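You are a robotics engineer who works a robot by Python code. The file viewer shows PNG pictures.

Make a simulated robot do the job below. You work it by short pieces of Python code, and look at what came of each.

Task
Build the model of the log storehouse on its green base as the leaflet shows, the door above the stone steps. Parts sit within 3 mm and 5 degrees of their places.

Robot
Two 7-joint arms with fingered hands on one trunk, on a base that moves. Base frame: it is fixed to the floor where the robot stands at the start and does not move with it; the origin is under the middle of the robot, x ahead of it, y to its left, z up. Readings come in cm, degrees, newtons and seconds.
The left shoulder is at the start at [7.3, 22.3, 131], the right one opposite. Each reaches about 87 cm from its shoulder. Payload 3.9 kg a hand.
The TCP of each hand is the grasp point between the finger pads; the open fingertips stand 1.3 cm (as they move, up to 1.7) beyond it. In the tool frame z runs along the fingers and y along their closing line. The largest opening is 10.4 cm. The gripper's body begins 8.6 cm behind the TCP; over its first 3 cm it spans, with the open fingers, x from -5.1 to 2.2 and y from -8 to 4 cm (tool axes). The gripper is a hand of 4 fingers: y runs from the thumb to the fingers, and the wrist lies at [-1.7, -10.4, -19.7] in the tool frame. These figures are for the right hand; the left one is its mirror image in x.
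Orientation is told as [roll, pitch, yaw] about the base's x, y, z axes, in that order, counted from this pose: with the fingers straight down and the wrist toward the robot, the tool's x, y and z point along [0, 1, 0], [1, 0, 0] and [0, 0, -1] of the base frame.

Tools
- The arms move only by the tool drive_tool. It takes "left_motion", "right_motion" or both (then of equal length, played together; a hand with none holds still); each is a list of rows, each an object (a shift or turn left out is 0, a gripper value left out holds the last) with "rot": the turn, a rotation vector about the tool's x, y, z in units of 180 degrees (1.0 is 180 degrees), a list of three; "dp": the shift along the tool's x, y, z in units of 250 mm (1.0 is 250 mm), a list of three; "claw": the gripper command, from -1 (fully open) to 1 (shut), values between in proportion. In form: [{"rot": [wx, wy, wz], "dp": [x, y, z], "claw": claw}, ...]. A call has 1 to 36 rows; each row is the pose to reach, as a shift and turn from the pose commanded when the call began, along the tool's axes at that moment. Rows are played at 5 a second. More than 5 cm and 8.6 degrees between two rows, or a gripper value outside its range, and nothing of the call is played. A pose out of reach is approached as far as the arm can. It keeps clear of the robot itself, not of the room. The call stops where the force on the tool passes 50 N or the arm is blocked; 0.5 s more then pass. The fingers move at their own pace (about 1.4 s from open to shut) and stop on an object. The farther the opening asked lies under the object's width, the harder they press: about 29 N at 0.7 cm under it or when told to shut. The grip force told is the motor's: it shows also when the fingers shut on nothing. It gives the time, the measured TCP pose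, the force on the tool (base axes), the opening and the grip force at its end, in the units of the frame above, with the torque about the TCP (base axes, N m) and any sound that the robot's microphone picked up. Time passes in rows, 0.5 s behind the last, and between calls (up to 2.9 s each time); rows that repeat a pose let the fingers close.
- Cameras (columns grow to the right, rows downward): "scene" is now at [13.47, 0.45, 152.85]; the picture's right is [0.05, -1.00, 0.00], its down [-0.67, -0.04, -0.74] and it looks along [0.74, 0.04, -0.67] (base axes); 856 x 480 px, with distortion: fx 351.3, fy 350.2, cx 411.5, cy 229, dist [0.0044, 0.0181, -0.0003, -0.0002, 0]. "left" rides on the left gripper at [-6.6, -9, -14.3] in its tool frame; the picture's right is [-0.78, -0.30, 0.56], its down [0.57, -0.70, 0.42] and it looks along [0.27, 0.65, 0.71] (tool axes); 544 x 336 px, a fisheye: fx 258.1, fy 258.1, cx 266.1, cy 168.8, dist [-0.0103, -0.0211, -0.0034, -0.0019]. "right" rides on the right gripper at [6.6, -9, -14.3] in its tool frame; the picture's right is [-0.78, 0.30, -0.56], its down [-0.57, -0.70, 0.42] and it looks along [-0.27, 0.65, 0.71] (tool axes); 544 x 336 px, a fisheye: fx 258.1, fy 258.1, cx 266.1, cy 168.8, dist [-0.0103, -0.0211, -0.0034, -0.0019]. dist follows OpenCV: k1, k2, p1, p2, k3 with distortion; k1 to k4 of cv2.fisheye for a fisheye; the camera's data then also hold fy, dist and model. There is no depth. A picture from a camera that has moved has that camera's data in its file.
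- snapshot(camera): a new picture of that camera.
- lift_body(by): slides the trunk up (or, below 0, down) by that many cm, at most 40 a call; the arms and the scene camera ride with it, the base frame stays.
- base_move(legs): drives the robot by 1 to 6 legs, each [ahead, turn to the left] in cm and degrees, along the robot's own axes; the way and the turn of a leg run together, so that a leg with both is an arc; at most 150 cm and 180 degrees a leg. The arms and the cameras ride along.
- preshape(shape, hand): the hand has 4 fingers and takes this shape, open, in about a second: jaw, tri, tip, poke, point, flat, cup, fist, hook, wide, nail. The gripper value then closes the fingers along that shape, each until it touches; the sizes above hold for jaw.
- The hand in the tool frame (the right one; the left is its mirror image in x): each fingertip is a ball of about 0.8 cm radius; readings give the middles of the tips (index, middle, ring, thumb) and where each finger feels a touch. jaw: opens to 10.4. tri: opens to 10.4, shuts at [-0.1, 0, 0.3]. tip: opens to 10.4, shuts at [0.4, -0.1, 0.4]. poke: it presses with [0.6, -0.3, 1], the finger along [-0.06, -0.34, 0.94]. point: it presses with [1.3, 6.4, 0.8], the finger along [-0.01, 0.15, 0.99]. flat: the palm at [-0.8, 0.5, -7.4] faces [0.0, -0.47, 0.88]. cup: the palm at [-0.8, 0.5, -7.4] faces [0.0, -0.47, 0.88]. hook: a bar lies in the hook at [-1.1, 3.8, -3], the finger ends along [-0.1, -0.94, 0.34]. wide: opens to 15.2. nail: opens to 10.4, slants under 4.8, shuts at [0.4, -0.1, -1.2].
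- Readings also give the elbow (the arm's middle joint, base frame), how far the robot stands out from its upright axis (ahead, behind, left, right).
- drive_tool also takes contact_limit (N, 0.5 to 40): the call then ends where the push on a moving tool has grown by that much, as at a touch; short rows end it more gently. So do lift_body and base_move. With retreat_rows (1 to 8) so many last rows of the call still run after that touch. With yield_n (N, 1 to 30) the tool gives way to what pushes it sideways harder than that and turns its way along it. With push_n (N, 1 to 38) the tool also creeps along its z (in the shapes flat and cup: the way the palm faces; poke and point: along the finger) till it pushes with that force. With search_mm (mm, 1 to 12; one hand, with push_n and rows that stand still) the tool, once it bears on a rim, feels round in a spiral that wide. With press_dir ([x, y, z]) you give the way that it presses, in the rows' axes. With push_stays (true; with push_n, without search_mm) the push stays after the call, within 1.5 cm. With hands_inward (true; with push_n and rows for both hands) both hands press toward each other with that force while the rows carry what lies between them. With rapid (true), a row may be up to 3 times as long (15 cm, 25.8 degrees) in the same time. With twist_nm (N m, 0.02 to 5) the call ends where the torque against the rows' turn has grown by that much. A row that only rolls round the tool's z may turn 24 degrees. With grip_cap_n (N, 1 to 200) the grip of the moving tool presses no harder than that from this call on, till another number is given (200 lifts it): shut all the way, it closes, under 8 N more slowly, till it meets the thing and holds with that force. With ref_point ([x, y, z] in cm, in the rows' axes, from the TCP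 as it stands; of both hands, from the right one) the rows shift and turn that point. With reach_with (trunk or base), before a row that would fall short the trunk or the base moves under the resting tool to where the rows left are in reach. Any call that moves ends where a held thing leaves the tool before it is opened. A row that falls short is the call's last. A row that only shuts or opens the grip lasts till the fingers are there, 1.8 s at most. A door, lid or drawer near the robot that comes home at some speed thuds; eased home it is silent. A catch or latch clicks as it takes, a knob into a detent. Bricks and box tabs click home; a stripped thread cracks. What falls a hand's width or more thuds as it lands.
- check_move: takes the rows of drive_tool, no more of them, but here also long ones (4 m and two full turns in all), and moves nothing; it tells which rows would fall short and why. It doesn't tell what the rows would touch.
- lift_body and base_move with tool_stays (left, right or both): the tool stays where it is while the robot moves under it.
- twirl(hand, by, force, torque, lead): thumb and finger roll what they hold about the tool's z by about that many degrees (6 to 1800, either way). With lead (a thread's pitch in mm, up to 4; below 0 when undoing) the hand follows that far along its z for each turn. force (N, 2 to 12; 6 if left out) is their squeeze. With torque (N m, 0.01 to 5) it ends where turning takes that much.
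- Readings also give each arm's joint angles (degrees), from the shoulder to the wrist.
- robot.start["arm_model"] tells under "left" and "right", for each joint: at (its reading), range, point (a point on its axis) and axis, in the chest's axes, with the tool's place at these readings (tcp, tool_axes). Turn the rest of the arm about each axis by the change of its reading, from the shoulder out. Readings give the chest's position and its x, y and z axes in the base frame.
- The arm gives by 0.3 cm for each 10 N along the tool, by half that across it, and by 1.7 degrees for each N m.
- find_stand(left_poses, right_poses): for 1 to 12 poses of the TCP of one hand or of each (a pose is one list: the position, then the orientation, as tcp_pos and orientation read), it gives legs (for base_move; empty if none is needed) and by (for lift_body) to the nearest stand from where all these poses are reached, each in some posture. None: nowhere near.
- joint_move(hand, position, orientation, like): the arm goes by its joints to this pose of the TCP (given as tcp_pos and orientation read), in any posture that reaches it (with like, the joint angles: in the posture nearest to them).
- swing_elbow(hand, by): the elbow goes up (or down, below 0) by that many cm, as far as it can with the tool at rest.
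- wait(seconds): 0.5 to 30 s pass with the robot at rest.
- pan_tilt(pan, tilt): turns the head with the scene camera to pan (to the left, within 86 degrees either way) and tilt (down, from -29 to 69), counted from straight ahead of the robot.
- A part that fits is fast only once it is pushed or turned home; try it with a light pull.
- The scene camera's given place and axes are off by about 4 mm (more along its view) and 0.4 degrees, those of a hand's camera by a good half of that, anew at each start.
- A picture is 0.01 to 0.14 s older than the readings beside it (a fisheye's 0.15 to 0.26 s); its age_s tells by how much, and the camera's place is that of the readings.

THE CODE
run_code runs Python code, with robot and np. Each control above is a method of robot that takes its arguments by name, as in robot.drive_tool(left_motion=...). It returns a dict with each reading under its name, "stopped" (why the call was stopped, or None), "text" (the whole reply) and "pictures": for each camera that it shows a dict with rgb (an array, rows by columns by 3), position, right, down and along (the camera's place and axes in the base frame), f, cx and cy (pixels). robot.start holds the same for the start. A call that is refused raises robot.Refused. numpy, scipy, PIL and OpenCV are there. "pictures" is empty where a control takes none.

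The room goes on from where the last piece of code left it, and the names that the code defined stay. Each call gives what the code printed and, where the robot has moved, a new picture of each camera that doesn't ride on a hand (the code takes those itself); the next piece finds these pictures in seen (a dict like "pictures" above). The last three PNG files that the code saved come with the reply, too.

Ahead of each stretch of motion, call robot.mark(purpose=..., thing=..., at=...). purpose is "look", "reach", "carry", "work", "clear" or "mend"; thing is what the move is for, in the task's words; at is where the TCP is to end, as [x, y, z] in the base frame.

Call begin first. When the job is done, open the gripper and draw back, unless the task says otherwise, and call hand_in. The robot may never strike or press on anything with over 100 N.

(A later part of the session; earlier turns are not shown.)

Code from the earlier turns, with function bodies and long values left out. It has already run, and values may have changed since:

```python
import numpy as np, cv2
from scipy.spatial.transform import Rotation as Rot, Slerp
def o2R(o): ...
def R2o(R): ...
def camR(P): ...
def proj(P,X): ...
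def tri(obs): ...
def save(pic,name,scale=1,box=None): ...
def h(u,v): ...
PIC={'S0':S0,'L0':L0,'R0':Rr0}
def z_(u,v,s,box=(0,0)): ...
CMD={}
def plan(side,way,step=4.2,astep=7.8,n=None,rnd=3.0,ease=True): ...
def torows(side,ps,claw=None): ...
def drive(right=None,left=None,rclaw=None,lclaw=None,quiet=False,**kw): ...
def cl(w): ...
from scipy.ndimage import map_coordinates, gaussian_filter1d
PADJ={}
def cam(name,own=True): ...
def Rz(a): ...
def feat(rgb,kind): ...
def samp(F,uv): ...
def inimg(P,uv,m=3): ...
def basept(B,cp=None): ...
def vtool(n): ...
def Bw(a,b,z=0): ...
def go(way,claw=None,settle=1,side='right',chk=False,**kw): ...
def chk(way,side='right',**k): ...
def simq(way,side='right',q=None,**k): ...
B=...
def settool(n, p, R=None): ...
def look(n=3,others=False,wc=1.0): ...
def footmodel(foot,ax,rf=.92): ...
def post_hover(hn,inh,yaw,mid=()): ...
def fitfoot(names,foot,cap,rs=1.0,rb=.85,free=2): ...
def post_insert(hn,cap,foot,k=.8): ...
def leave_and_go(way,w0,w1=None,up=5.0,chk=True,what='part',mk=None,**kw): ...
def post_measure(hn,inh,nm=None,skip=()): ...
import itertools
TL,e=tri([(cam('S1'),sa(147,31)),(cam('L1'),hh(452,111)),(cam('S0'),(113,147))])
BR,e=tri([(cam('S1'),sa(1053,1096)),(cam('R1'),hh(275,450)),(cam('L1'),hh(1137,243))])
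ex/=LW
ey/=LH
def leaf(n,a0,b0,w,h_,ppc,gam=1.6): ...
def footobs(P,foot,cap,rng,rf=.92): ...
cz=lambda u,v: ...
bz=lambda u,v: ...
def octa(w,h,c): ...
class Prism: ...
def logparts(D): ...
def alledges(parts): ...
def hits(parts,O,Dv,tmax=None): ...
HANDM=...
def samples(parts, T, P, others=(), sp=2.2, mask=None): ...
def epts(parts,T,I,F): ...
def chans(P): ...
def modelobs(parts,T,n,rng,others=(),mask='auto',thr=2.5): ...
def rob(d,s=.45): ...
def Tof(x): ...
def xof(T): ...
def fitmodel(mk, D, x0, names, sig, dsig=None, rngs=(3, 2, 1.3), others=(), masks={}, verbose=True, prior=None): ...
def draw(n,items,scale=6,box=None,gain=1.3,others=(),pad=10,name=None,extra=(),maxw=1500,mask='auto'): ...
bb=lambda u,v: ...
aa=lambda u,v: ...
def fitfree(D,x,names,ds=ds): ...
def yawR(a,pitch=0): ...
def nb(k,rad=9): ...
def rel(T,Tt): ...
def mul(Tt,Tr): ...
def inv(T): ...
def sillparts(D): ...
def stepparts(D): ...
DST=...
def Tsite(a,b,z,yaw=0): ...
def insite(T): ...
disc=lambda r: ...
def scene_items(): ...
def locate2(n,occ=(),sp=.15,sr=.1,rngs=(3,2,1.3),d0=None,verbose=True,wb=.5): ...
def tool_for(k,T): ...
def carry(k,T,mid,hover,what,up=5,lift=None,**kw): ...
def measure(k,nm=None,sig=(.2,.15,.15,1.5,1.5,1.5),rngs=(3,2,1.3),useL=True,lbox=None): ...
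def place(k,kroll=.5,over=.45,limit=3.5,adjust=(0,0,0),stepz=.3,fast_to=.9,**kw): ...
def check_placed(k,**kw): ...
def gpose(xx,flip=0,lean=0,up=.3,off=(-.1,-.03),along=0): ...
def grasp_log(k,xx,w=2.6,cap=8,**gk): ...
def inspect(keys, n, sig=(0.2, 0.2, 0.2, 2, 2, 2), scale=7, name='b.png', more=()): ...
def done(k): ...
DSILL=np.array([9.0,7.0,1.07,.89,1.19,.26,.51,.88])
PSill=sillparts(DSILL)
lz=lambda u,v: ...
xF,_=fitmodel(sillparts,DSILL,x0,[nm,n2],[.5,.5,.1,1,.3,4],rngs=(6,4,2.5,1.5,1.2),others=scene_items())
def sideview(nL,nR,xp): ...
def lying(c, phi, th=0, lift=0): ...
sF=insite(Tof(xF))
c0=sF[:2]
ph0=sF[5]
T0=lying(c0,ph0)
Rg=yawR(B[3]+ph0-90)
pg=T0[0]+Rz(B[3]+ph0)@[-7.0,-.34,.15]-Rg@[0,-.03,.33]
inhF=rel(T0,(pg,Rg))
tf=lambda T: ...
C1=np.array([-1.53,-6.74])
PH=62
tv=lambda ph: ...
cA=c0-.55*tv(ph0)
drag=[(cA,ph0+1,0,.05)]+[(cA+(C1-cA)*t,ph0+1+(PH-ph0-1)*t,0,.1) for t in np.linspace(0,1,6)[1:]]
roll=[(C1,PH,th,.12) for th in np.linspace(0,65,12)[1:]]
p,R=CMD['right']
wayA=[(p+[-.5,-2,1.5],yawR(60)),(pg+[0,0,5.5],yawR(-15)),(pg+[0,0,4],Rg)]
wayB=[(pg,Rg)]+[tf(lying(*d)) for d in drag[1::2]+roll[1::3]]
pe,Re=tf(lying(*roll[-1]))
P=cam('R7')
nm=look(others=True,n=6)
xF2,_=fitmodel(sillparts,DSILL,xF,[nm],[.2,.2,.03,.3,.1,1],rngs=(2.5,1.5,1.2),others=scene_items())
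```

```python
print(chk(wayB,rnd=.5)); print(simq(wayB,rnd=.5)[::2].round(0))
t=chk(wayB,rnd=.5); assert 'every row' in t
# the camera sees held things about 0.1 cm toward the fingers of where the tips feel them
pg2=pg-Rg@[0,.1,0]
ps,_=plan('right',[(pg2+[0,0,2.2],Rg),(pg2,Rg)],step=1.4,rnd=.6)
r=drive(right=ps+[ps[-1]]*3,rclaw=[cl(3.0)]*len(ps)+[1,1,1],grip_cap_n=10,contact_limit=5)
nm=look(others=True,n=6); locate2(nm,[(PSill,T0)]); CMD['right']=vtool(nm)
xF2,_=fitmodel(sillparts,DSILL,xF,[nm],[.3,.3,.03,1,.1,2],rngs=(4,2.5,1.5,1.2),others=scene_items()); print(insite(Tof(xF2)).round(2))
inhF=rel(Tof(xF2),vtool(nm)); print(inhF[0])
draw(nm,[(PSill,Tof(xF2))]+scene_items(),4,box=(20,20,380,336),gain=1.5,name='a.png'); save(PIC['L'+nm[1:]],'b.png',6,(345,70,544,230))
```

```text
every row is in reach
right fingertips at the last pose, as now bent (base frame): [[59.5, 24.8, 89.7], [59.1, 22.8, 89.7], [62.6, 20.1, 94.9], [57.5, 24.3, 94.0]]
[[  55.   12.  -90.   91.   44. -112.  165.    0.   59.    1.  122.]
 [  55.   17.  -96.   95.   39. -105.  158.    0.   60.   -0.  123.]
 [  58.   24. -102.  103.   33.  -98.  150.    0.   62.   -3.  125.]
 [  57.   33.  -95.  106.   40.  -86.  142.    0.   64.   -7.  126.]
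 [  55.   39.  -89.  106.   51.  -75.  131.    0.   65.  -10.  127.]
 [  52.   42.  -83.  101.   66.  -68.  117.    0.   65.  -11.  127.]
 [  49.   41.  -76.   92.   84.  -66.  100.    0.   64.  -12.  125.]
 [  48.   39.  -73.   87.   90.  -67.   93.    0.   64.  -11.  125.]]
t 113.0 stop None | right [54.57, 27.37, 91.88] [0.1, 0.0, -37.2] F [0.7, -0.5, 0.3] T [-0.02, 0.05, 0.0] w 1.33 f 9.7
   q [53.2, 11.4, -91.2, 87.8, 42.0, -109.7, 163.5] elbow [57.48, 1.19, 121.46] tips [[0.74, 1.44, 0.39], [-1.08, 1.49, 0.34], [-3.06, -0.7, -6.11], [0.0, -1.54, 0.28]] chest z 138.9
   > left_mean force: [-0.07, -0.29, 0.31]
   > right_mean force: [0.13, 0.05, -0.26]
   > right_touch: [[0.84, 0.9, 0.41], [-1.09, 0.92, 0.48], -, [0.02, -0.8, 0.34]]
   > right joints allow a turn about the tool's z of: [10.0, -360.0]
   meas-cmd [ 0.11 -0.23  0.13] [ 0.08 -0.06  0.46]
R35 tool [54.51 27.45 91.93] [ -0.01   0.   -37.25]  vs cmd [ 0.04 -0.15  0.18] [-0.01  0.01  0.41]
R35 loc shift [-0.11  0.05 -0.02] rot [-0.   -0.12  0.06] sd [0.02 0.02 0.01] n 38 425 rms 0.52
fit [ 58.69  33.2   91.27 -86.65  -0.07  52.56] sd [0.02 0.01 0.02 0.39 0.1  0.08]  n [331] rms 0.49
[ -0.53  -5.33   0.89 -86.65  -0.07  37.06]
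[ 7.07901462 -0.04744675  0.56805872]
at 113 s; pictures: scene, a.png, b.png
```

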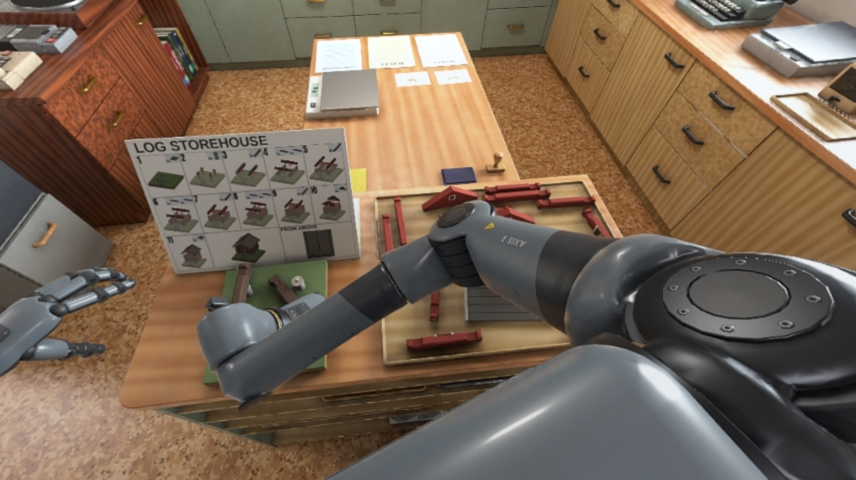

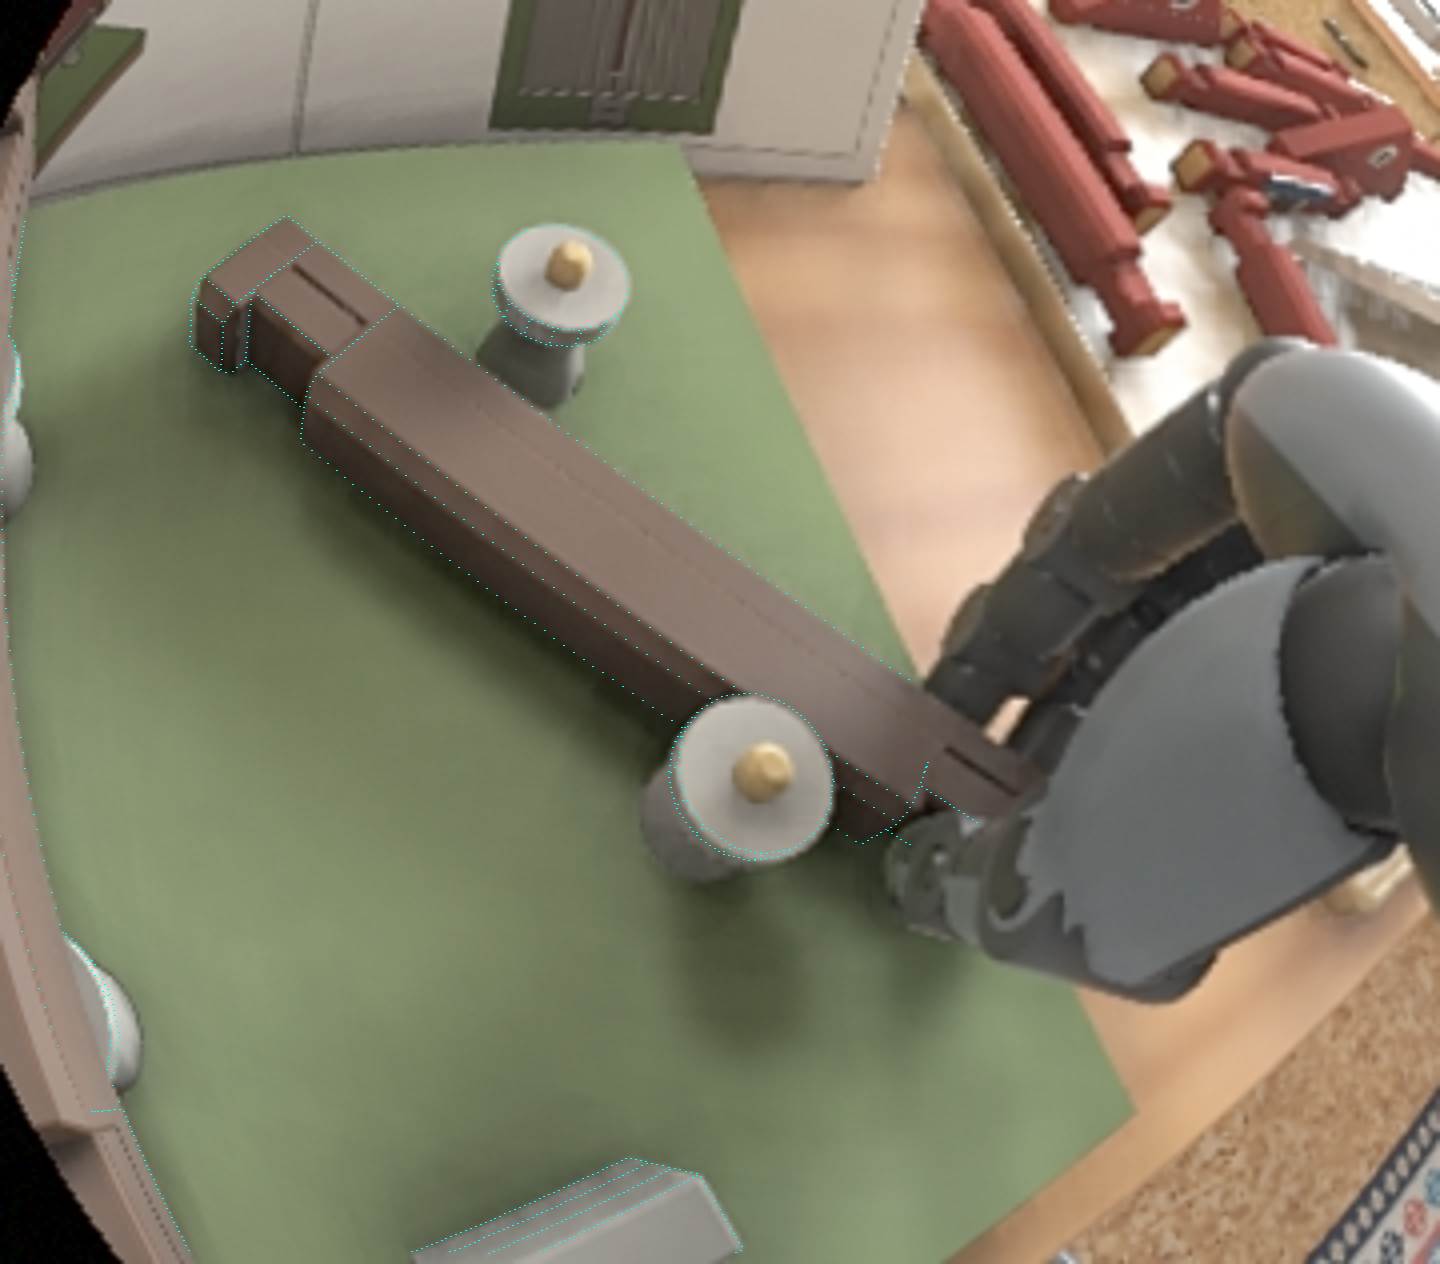

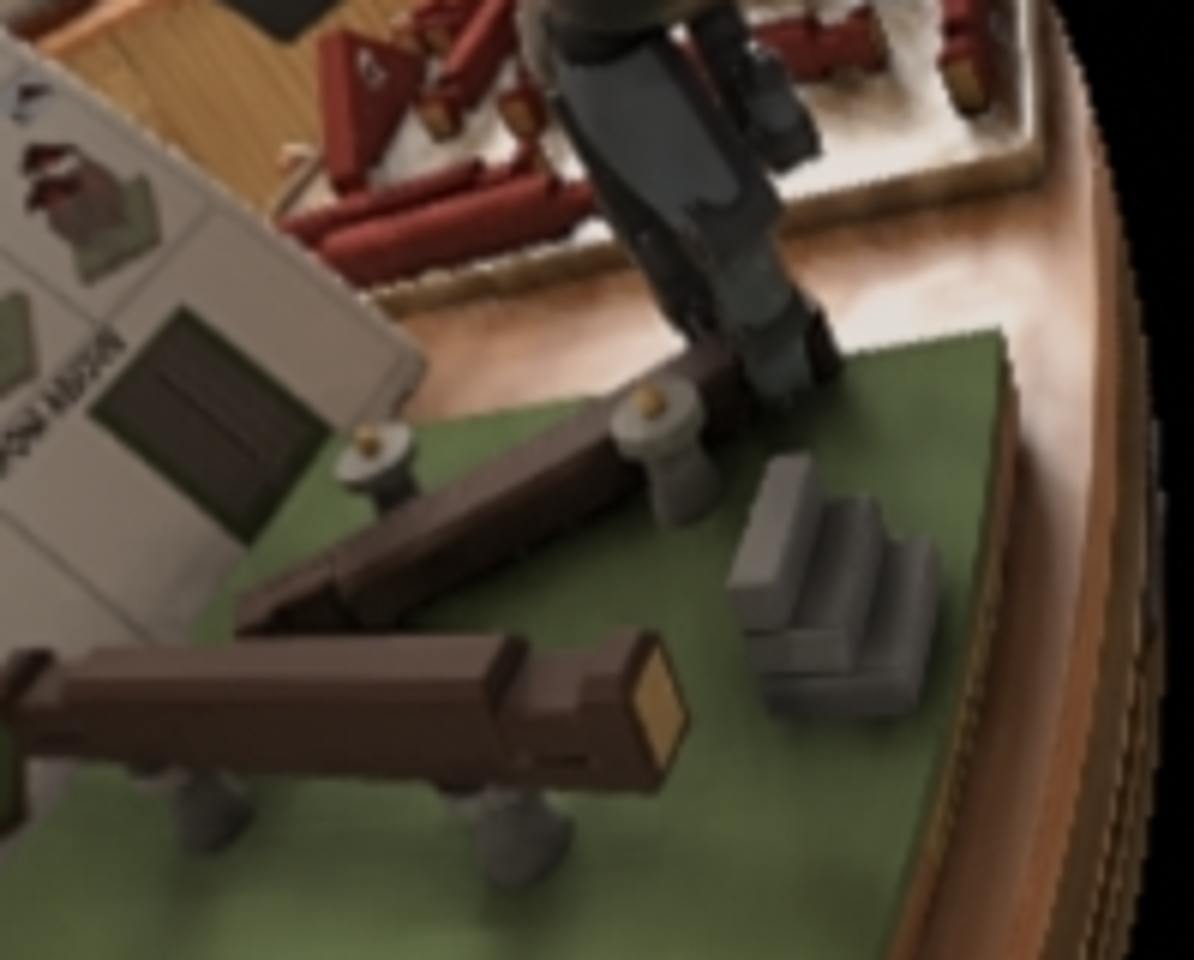

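```python
xF2[3]=-90; inhF=rel(Tof(xF2),vtool(nm))
robot.mark(purpose='mend',thing='fallen second sill log: slide its end over the edge of the base and roll it upright',at=tf(lying(*roll[-1]))[0].round(1).tolist())
ps=[tf(lying(*d)) for d in drag]; r=drive(right=ps+[ps[-1]],contact_limit=5)
nm=look(others=True,n=6); T1=mul(vtool(nm),inhF); locate2(nm,[(PSill,T1)]); CMD['right']=vtool(nm); T1=mul(vtool(nm),inhF)
xF3,_=fitmodel(sillparts,DSILL,xof(T1),[nm],[.3,.3,.05,1.5,.5,2],rngs=(4,2.5,1.5,1.2),others=scene_items()); print(insite(Tof(xF3)).round(2))
draw(nm,[(PSill,Tof(xF3))]+scene_items(),4,box=(20,20,380,336),gain=1.5,name='a.png')
```

```text
t 114.9 stop None | right [56.76, 24.36, 91.98] [-0.4, -0.3, -12.4] F [-0.9, -0.9, -0.4] T [0.03, -0.02, -0.05] w 1.32 f 9.8
   q [57.4, 24.3, -101.1, 102.7, 32.1, -99.3, 149.1] elbow [62.14, -3.11, 124.61] tips [[0.74, 1.44, 0.39], [-1.08, 1.49, 0.34], [-3.01, -0.42, -6.57], [0.0, -1.54, 0.28]] chest z 138.9
   > right_touch: [[0.78, 0.91, 0.38], [-1.06, 0.87, 0.4], -, [0.01, -0.87, 0.32]]
   > right joints allow a turn about the tool's z of: [40.0, -360.0]
   meas-cmd [ 0.11 -0.28  0.04] [-0.42 -0.12 -0.14]
R36 tool [56.65 24.42 92.02] [ -0.34  -0.3  -12.36]  vs cmd [ 0.01 -0.22  0.07] [-0.35 -0.13 -0.1 ]
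R36 loc shift [ 0.14  0.18 -0.21] rot [ 0.15 -0.07 -0.61] sd [0.02 0.02 0.02] n 28 317 rms 0.69
fit [ 58.49  31.55  91.18 -86.64  -0.12  75.46] sd [0.02 0.02 0.03 0.34 0.28 0.18]  n [336] rms 0.39
[ -1.16  -6.86   0.8  -86.64  -0.12  59.96]
at 115 s; pictures: scene, a.png
```

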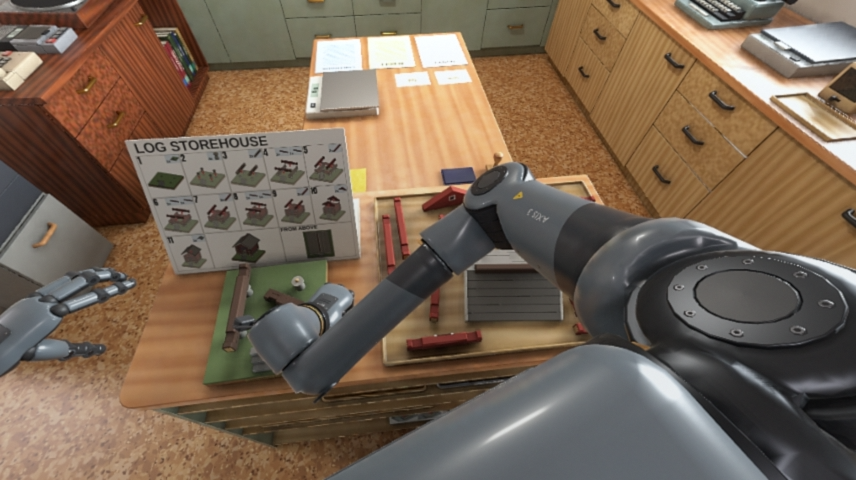

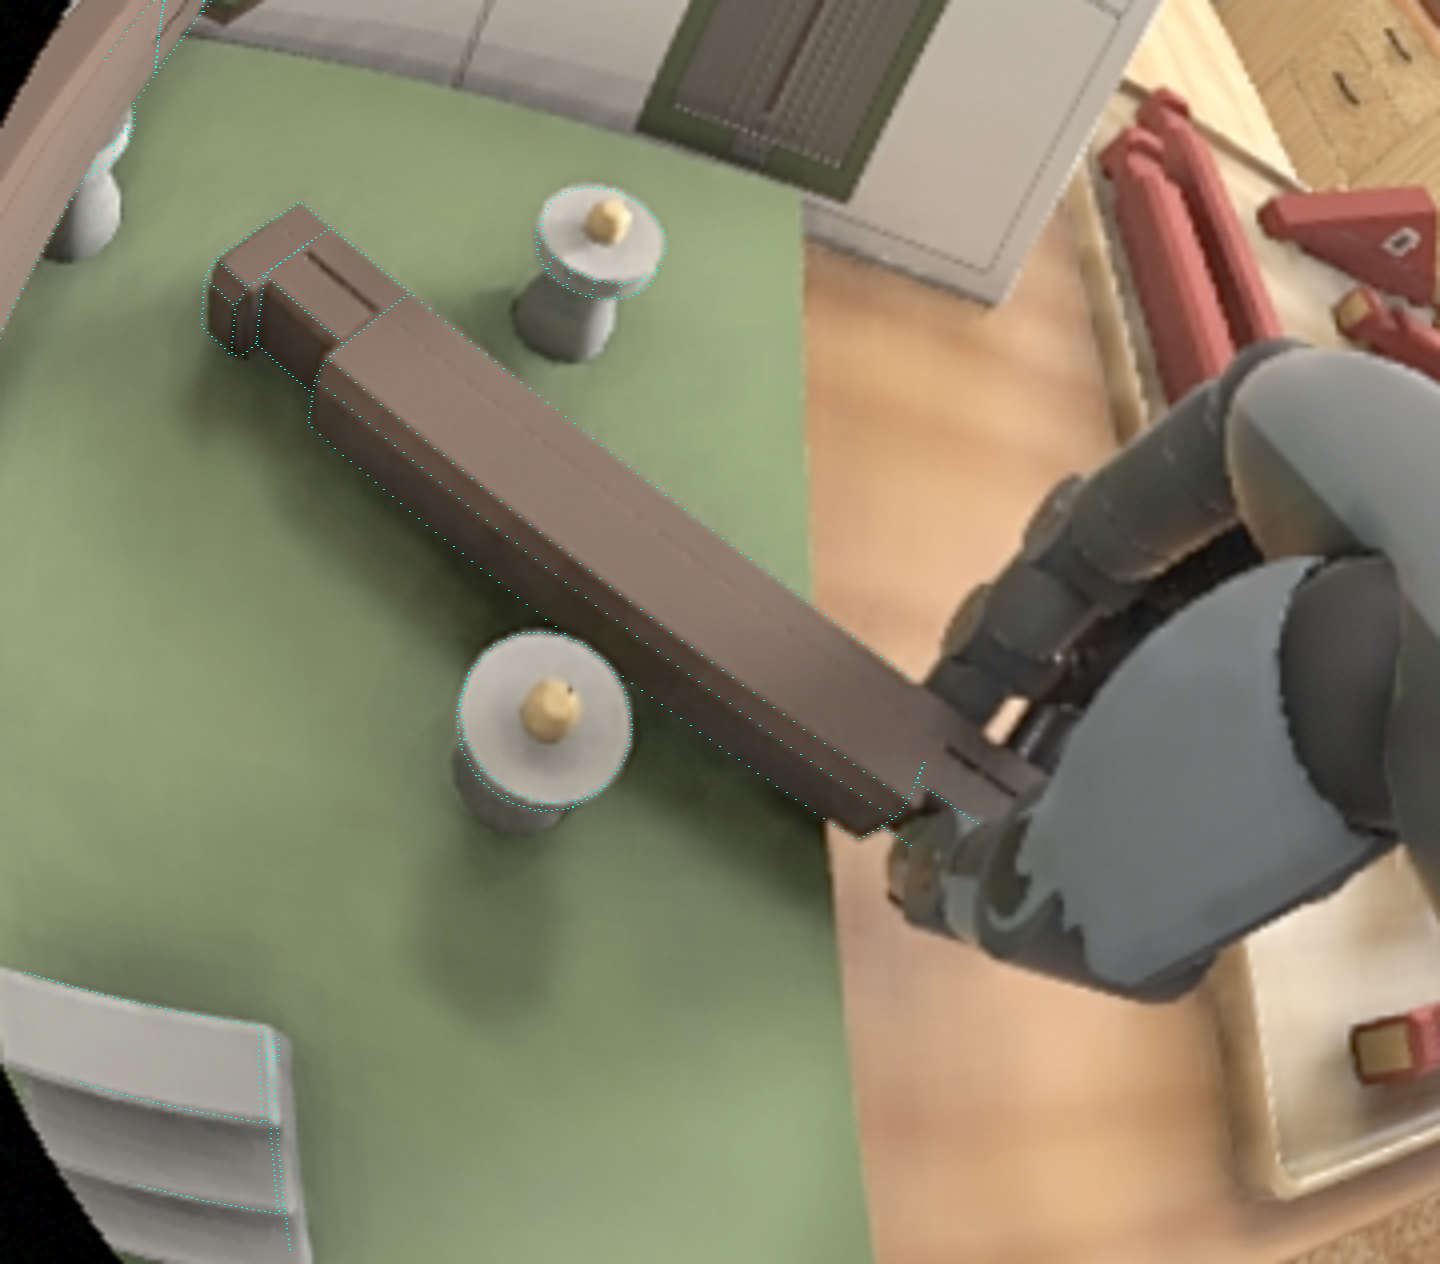

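```python
def locate3(n,occ=(),**kw):
    # coarse start from several shifts; keep the best
    base=PADJ.get(n,np.zeros(6)).copy(); M=camR(PIC[n]); best=None
    F=chans(PIC[n]); G=np.sqrt(sum(cv2.Sobel(cv2.GaussianBlur(f,(0,0),.9),cv2.CV_32F,a,b,ksize=1)**2 for f in F for a,b in((1,0),(0,1))))
    P=cam(n); items=scene_items(); Xs=[];Ws=[]
    for j,(pr,T) in enumerate(items):
        I,Fq,wg=samples(pr,T,P,[it for q,it in enumerate(items) if q!=j]+list(occ),mask=HANDM)
        if len(I): Xs.append(epts(pr,T,I,Fq)[0]); Ws.append(wg*(1 if j<5 else .5))
    X,_,ID=basept(B,P['position']); X=X[ID>=4]; u=proj(P,X); ok=inimg(P,u)&~HANDM.contains_points(u); Xs.append(X[ok]); Ws.append(np.full(ok.sum(),2.))
    X=np.vstack(Xs); Wg=np.concatenate(Ws); g=np.arange(-.5,.51,.1)
    for s in itertools.product(g,g,g):
        s=np.array(s); sc_=(np.sqrt(np.minimum(samp(G,proj(P,X-s)),40))*Wg).sum()/Wg.sum()-.25*s@s
        if best is None or sc_>best[0]: best=(sc_,s)
    d=base.copy(); d[:3]+=M@best[1]; print('coarse',best[1].round(1),end=' '); PADJ[n]=d
    locate2(n,occ,rngs=(2,1.5,1.2),d0=d,sp=.1,**kw)
settool(nm,np.array([56.70,24.42,91.98])); locate3(nm,[(PSill,T1)]); CMD['right']=vtool(nm); print(CMD['right'][0])
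xF3,_=fitmodel(sillparts,DSILL,xF3,[nm],[.4,.4,.05,1.5,.5,2],rngs=(5,3,1.5,1.2),others=scene_items()); sF=insite(Tof(xF3)); print(sF.round(2))
print('FR across',round((np.array([-4.55,-5.5])-sF[:2])@tv(sF[5]),2),'BR across',round((np.array([4.6,-5.55])-sF[:2])@tv(sF[5]),2))
draw(nm,[(PSill,Tof(xF3))]+scene_items(),3,box=(20,20,380,336),gain=1.5,name='a.png')
```

```text
coarse [ 0.2  0.2 -0.3] R36 loc shift [-0.05  0.03  0.04] rot [ 0.18 -0.11 -0.49] sd [0.01 0.02 0.02] n 25 320 rms 0.66
[56.80474167 24.62572685 91.70752323]
fit [ 58.5   31.55  91.16 -86.37  -0.18  75.59] sd [0.02 0.02 0.02 0.33 0.28 0.18]  n [334] rms 0.36
[ -1.15  -6.86   0.78 -86.37  -0.18  60.09]
FR across 3.62 BR across -4.33
at 115 s; pictures: a.png
```

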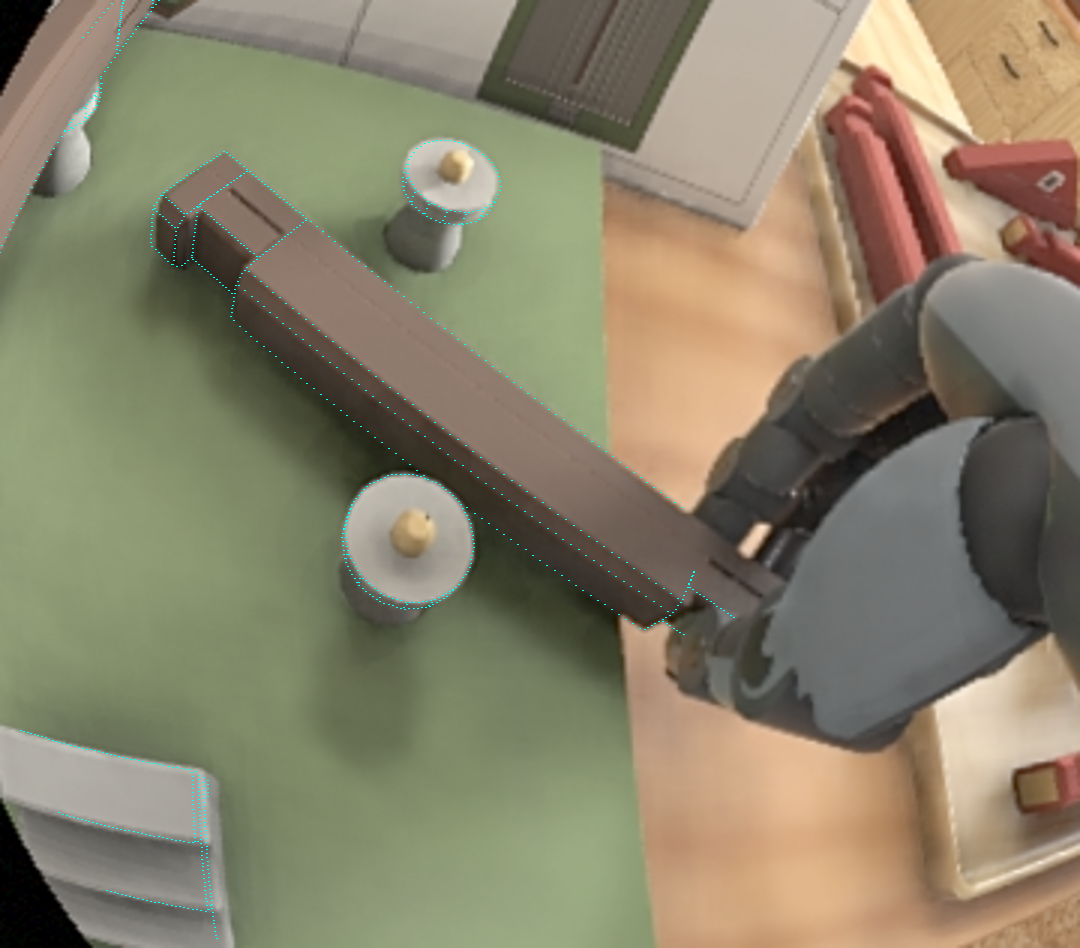

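```python
def samepose(n,ref):
    Pl=cam(ref,True); P0=cam(n,False); M=camR(P0); PADJ[n]=np.r_[M@(Pl['position']-P0['position']),np.degrees(Rot.from_matrix(M@camR(Pl).T).as_rotvec())]
def flow(n,ref,X,w=9):
    out=[]
    for x in X:
        u=proj(cam(ref),x); a=feat(PIC[ref]['rgb'],'lum'); b=feat(PIC[n]['rgb'],'lum'); i,j=int(round(u[1])),int(round(u[0]))
        if i-w-3<0 or j-w-3<0 or i+w+4>a.shape[0] or j+w+4>a.shape[1]: out.append((np.nan,np.nan)); continue
        t=cv2.resize(a[i-w:i+w+1,j-w:j+w+1],None,fx=8,fy=8,interpolation=cv2.INTER_CUBIC); s=cv2.resize(b[i-w-3:i+w+4,j-w-3:j+w+4],None,fx=8,fy=8,interpolation=cv2.INTER_CUBIC)
        m=cv2.matchTemplate(s,t,cv2.TM_CCOEFF_NORMED); k=np.unravel_index(m.argmax(),m.shape); out.append(((k[1]-24)/8,(k[0]-24)/8))
    return out
LM=[Bw(-13.2,11),Bw(10.8,11),Bw(-9.5,0,3.3),Bw(-8,5.5,4),Bw(8,5.5,4),TL+15*ex+25*ey,TL+32*ex+24*ey,TL+20*ex+17*ey]
print('L',flow('L36','L32',LM)); locate2('S28',sp=.1,sr=.06,rngs=(1.5,1.2),wb=.1); print('S',flow('S36','S28',LM,6))
x3,_=fitmodel(stepparts,DST,np.r_[B[:3],0,0,B[3]],['R36'],[.5,.5,0,0,0,0],rngs=(6,3,1.5))
save(PIC['L36'],'b.png',6,(325,70,544,300))
```

```text
L [(np.float64(-0.125), np.float64(0.125)), (np.float64(0.0), np.float64(0.125)), (np.float64(-0.125), np.float64(0.0)), (np.float64(-0.125), np.float64(0.25)), (np.float64(0.0), np.float64(0.125)), (np.float64(0.0), np.float64(0.125)), (np.float64(0.0), np.float64(0.125)), (np.float64(0.0), np.float64(0.125))]
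S28 loc shift [0.01 0.   0.  ] rot [ 0.    0.01 -0.01] sd [0.06 0.06 0.07] n 89 367 rms 0.31
S [(np.float64(-0.125), np.float64(0.0)), (np.float64(0.0), np.float64(0.0)), (np.float64(-3.0), np.float64(1.25)), (np.float64(-0.125), np.float64(-0.125)), (np.float64(-0.125), np.float64(0.0)), (np.float64(-0.125), np.float64(0.0)), (np.float64(0.0), np.float64(0.25)), (np.float64(-0.125), np.float64(0.0))]
fit [57.86 38.2  90.38  0.    0.   15.5 ] sd [0.01 0.01 0.   0.   0.   0.  ]  n [111] rms 0.7
at 115 s; pictures: b.png
```

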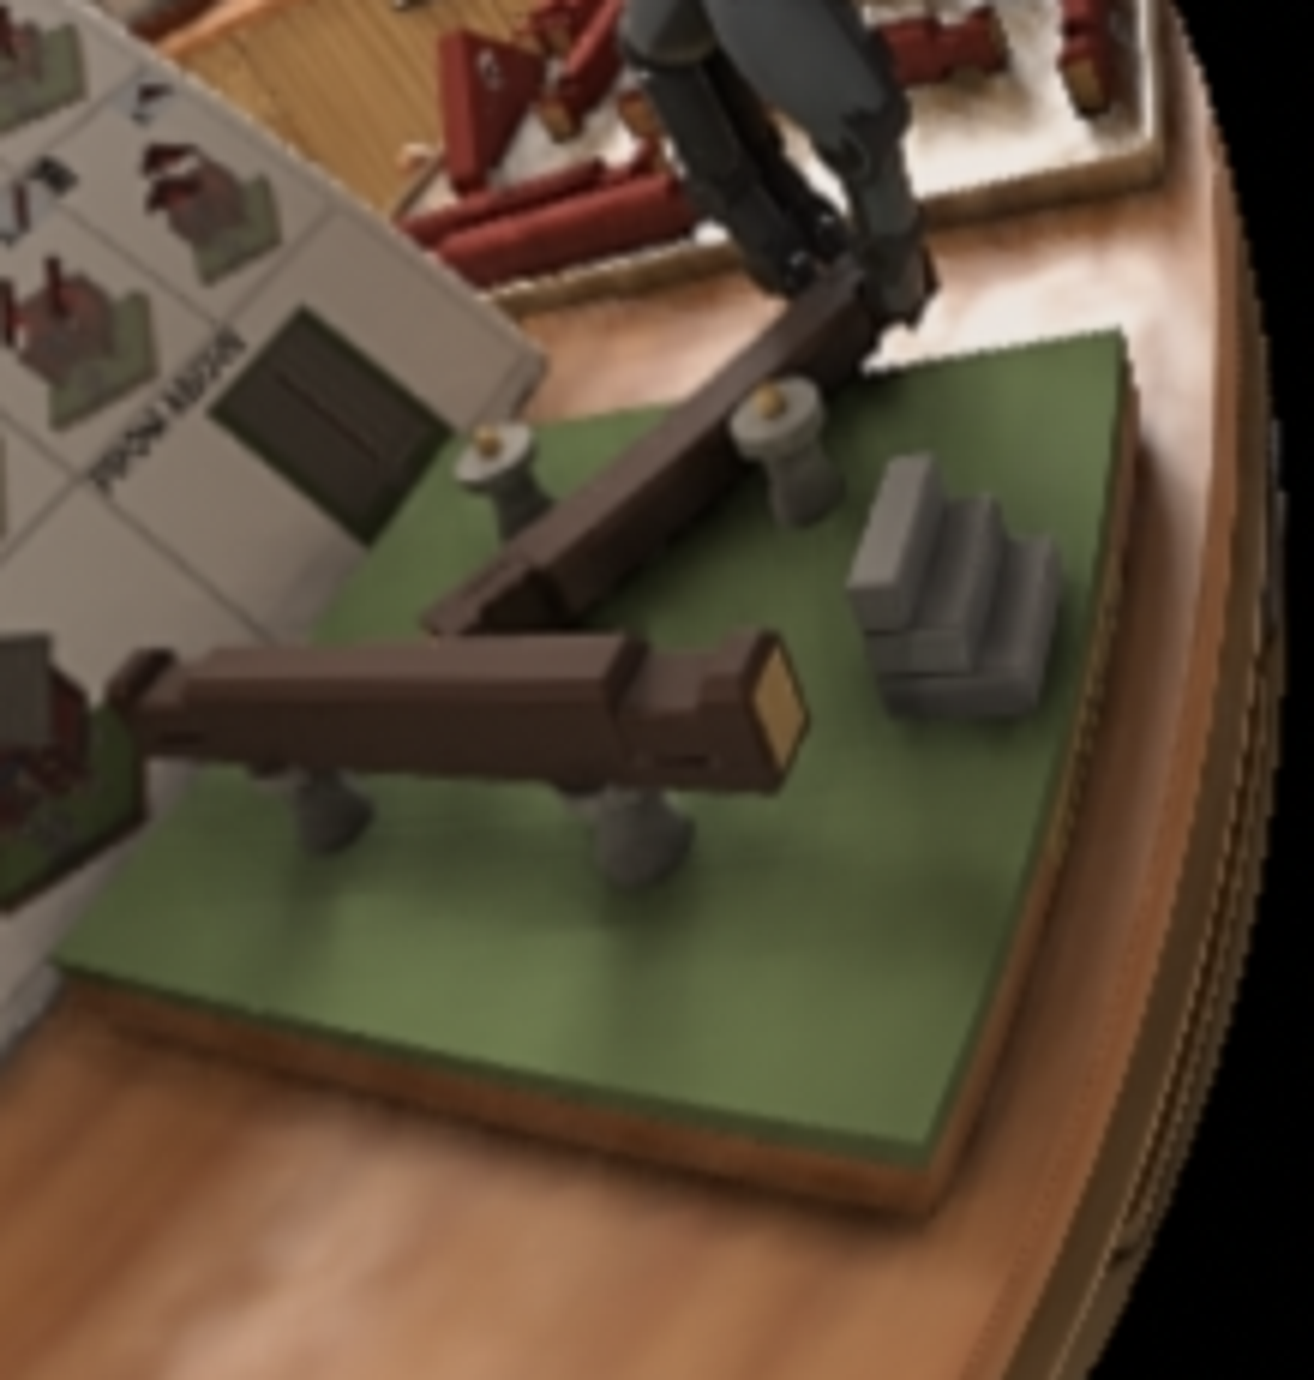

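```python
locate2(nm,[(PSill,T1)],sp=.3,sr=1.0,rngs=(5,4,2,1.3)); print(vtool(nm)[0],R2o(vtool(nm)[1]))
xF3,_=fitmodel(sillparts,DSILL,xF3,[nm],[.4,.4,.2,1.5,.5,2],rngs=(5,3,1.5,1.2),others=scene_items()); print(insite(Tof(xF3)).round(2))
inh2=rel(Tof(xF3),vtool(nm)); print(inh2[0],inhF[0],Rot.from_matrix(inhF[1].T@inh2[1]).as_euler('xyz',degrees=True))
```

```text
R36 loc shift [-0.11  0.18  0.07] rot [-0.33 -0.09 -0.83] sd [0.02 0.02 0.02] n 36 365 rms 0.58
[56.59452178 24.61548386 91.83463986] [ -0.43872775  -0.53457318 -13.68589324]
fit [ 58.41  31.51  91.22 -86.57  -0.08  74.89] sd [0.02 0.02 0.03 0.33 0.29 0.19]  n [336] rms 0.36
[ -1.25  -6.88   0.84 -86.57  -0.08  59.39]
[7.1365538  0.12833957 0.56340469] [ 7.07901462 -0.04744675  0.56805872] [ 3.86927745  1.18231561 -0.49451266]
at 115 s; pictures: none, as the robot has not moved
```

```python
CMD['right']=(np.array([56.69,24.43,91.97]),o2R([-.35,-.3,-12.38]))
x_=xof(mul(CMD['right'],inh2)); print(insite(Tof(x_)).round(2)); x_[3]=-89; x_[4]=0; x_[2]=B[2]+.92
inhF=rel(Tof(x_),CMD['right']); s_=insite(Tof(x_))
ths=np.r_[np.linspace(0,60,10)[1:],63.5,65]
ps=[tf(lying(s_[:2]+(C1-s_[:2])*min(1,th/35),s_[5]+(62.5-s_[5])*min(1,th/35),th,.13)) for th in ths]
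print(robot.check_move(right_motion=torows('right',ps))['text'])
r=drive(right=ps+[ps[-1]]*2,contact_limit=6)
nm=look(others=True,n=6); T1=mul(vtool(nm),inhF); locate2(nm,[(PSill,T1)],rngs=(4,2,1.3)); CMD['right']=vtool(nm); T1=mul(vtool(nm),inhF)
n2='L'+nm[1:]; samepose(n2,'L32')
xF4,_=fitmodel(sillparts,DSILL,xof(T1),[nm,n2],[.3,.3,.2,4,2,2],rngs=(4,2.5,1.5,1.2),others=scene_items()); print(insite(Tof(xF4)).round(2))
draw(nm,[(PSill,Tof(xF4))]+scene_items(),3.5,box=(20,0,400,336),gain=1.5,name='a.png'); draw(n2,[(PSill,Tof(xF4))]+scene_items(),7,box=(345,70,544,230),gain=1.5,name='b.png')
```

```text
[ -1.35  -7.     0.98 -86.33  -0.17  60.69]
every row is in reach
right fingertips at the last pose, as now bent (base frame): [[59.2, 24.9, 90.7], [58.8, 23.1, 90.7], [63.7, 20.0, 95.4], [57.8, 24.3, 93.4]]
t 117.7 stop None | right [58.78, 24.23, 92.31] [2.9, 64.0, -8.7] F [-0.4, -0.2, 0.0] T [0.02, -0.01, 0.03] w 1.26 f 9.7
   q [49.1, 40.3, -75.0, 88.0, 90.3, -65.7, 92.4] elbow [64.16, -11.27, 125.43] tips [[0.74, 1.44, 0.39], [-1.1, 1.43, 0.4], [-3.01, -0.42, -6.57], [0.0, -1.54, 0.28]] chest z 139.01
   > left_mean force: [0.35, -0.16, 0.16]
   > right_mean force: [0.2, 0.67, -0.36]
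   > right_touch: [[0.78, 0.87, 0.45], [-1.1, 0.91, 0.44], -, [0.03, -0.92, 0.27]]
   > right joints allow a turn about the tool's z of: [60.0, -120.0]
   meas-cmd [0.09 0.08 0.09] [ 0.21  0.31 -0.24]
R37 tool [58.73 24.09 92.18] [ 2.97 63.93 -8.59]  vs cmd [ 0.04 -0.06 -0.03] [ 0.23  0.24 -0.19]
R37 loc shift [-0.08  0.16  0.11] rot [-0.04 -0.06 -0.03] sd [0.02 0.02 0.02] n 31 612 rms 0.46
fit [ 59.46  31.37  92.08 -24.23   1.7   79.65] sd [0.01 0.01 0.01 0.38 0.11 0.09]  n [329, 197] rms 0.41
[ -0.27  -7.29   1.7  -24.23   1.7   64.16]
at 118 s; pictures: scene, a.png, b.png
```

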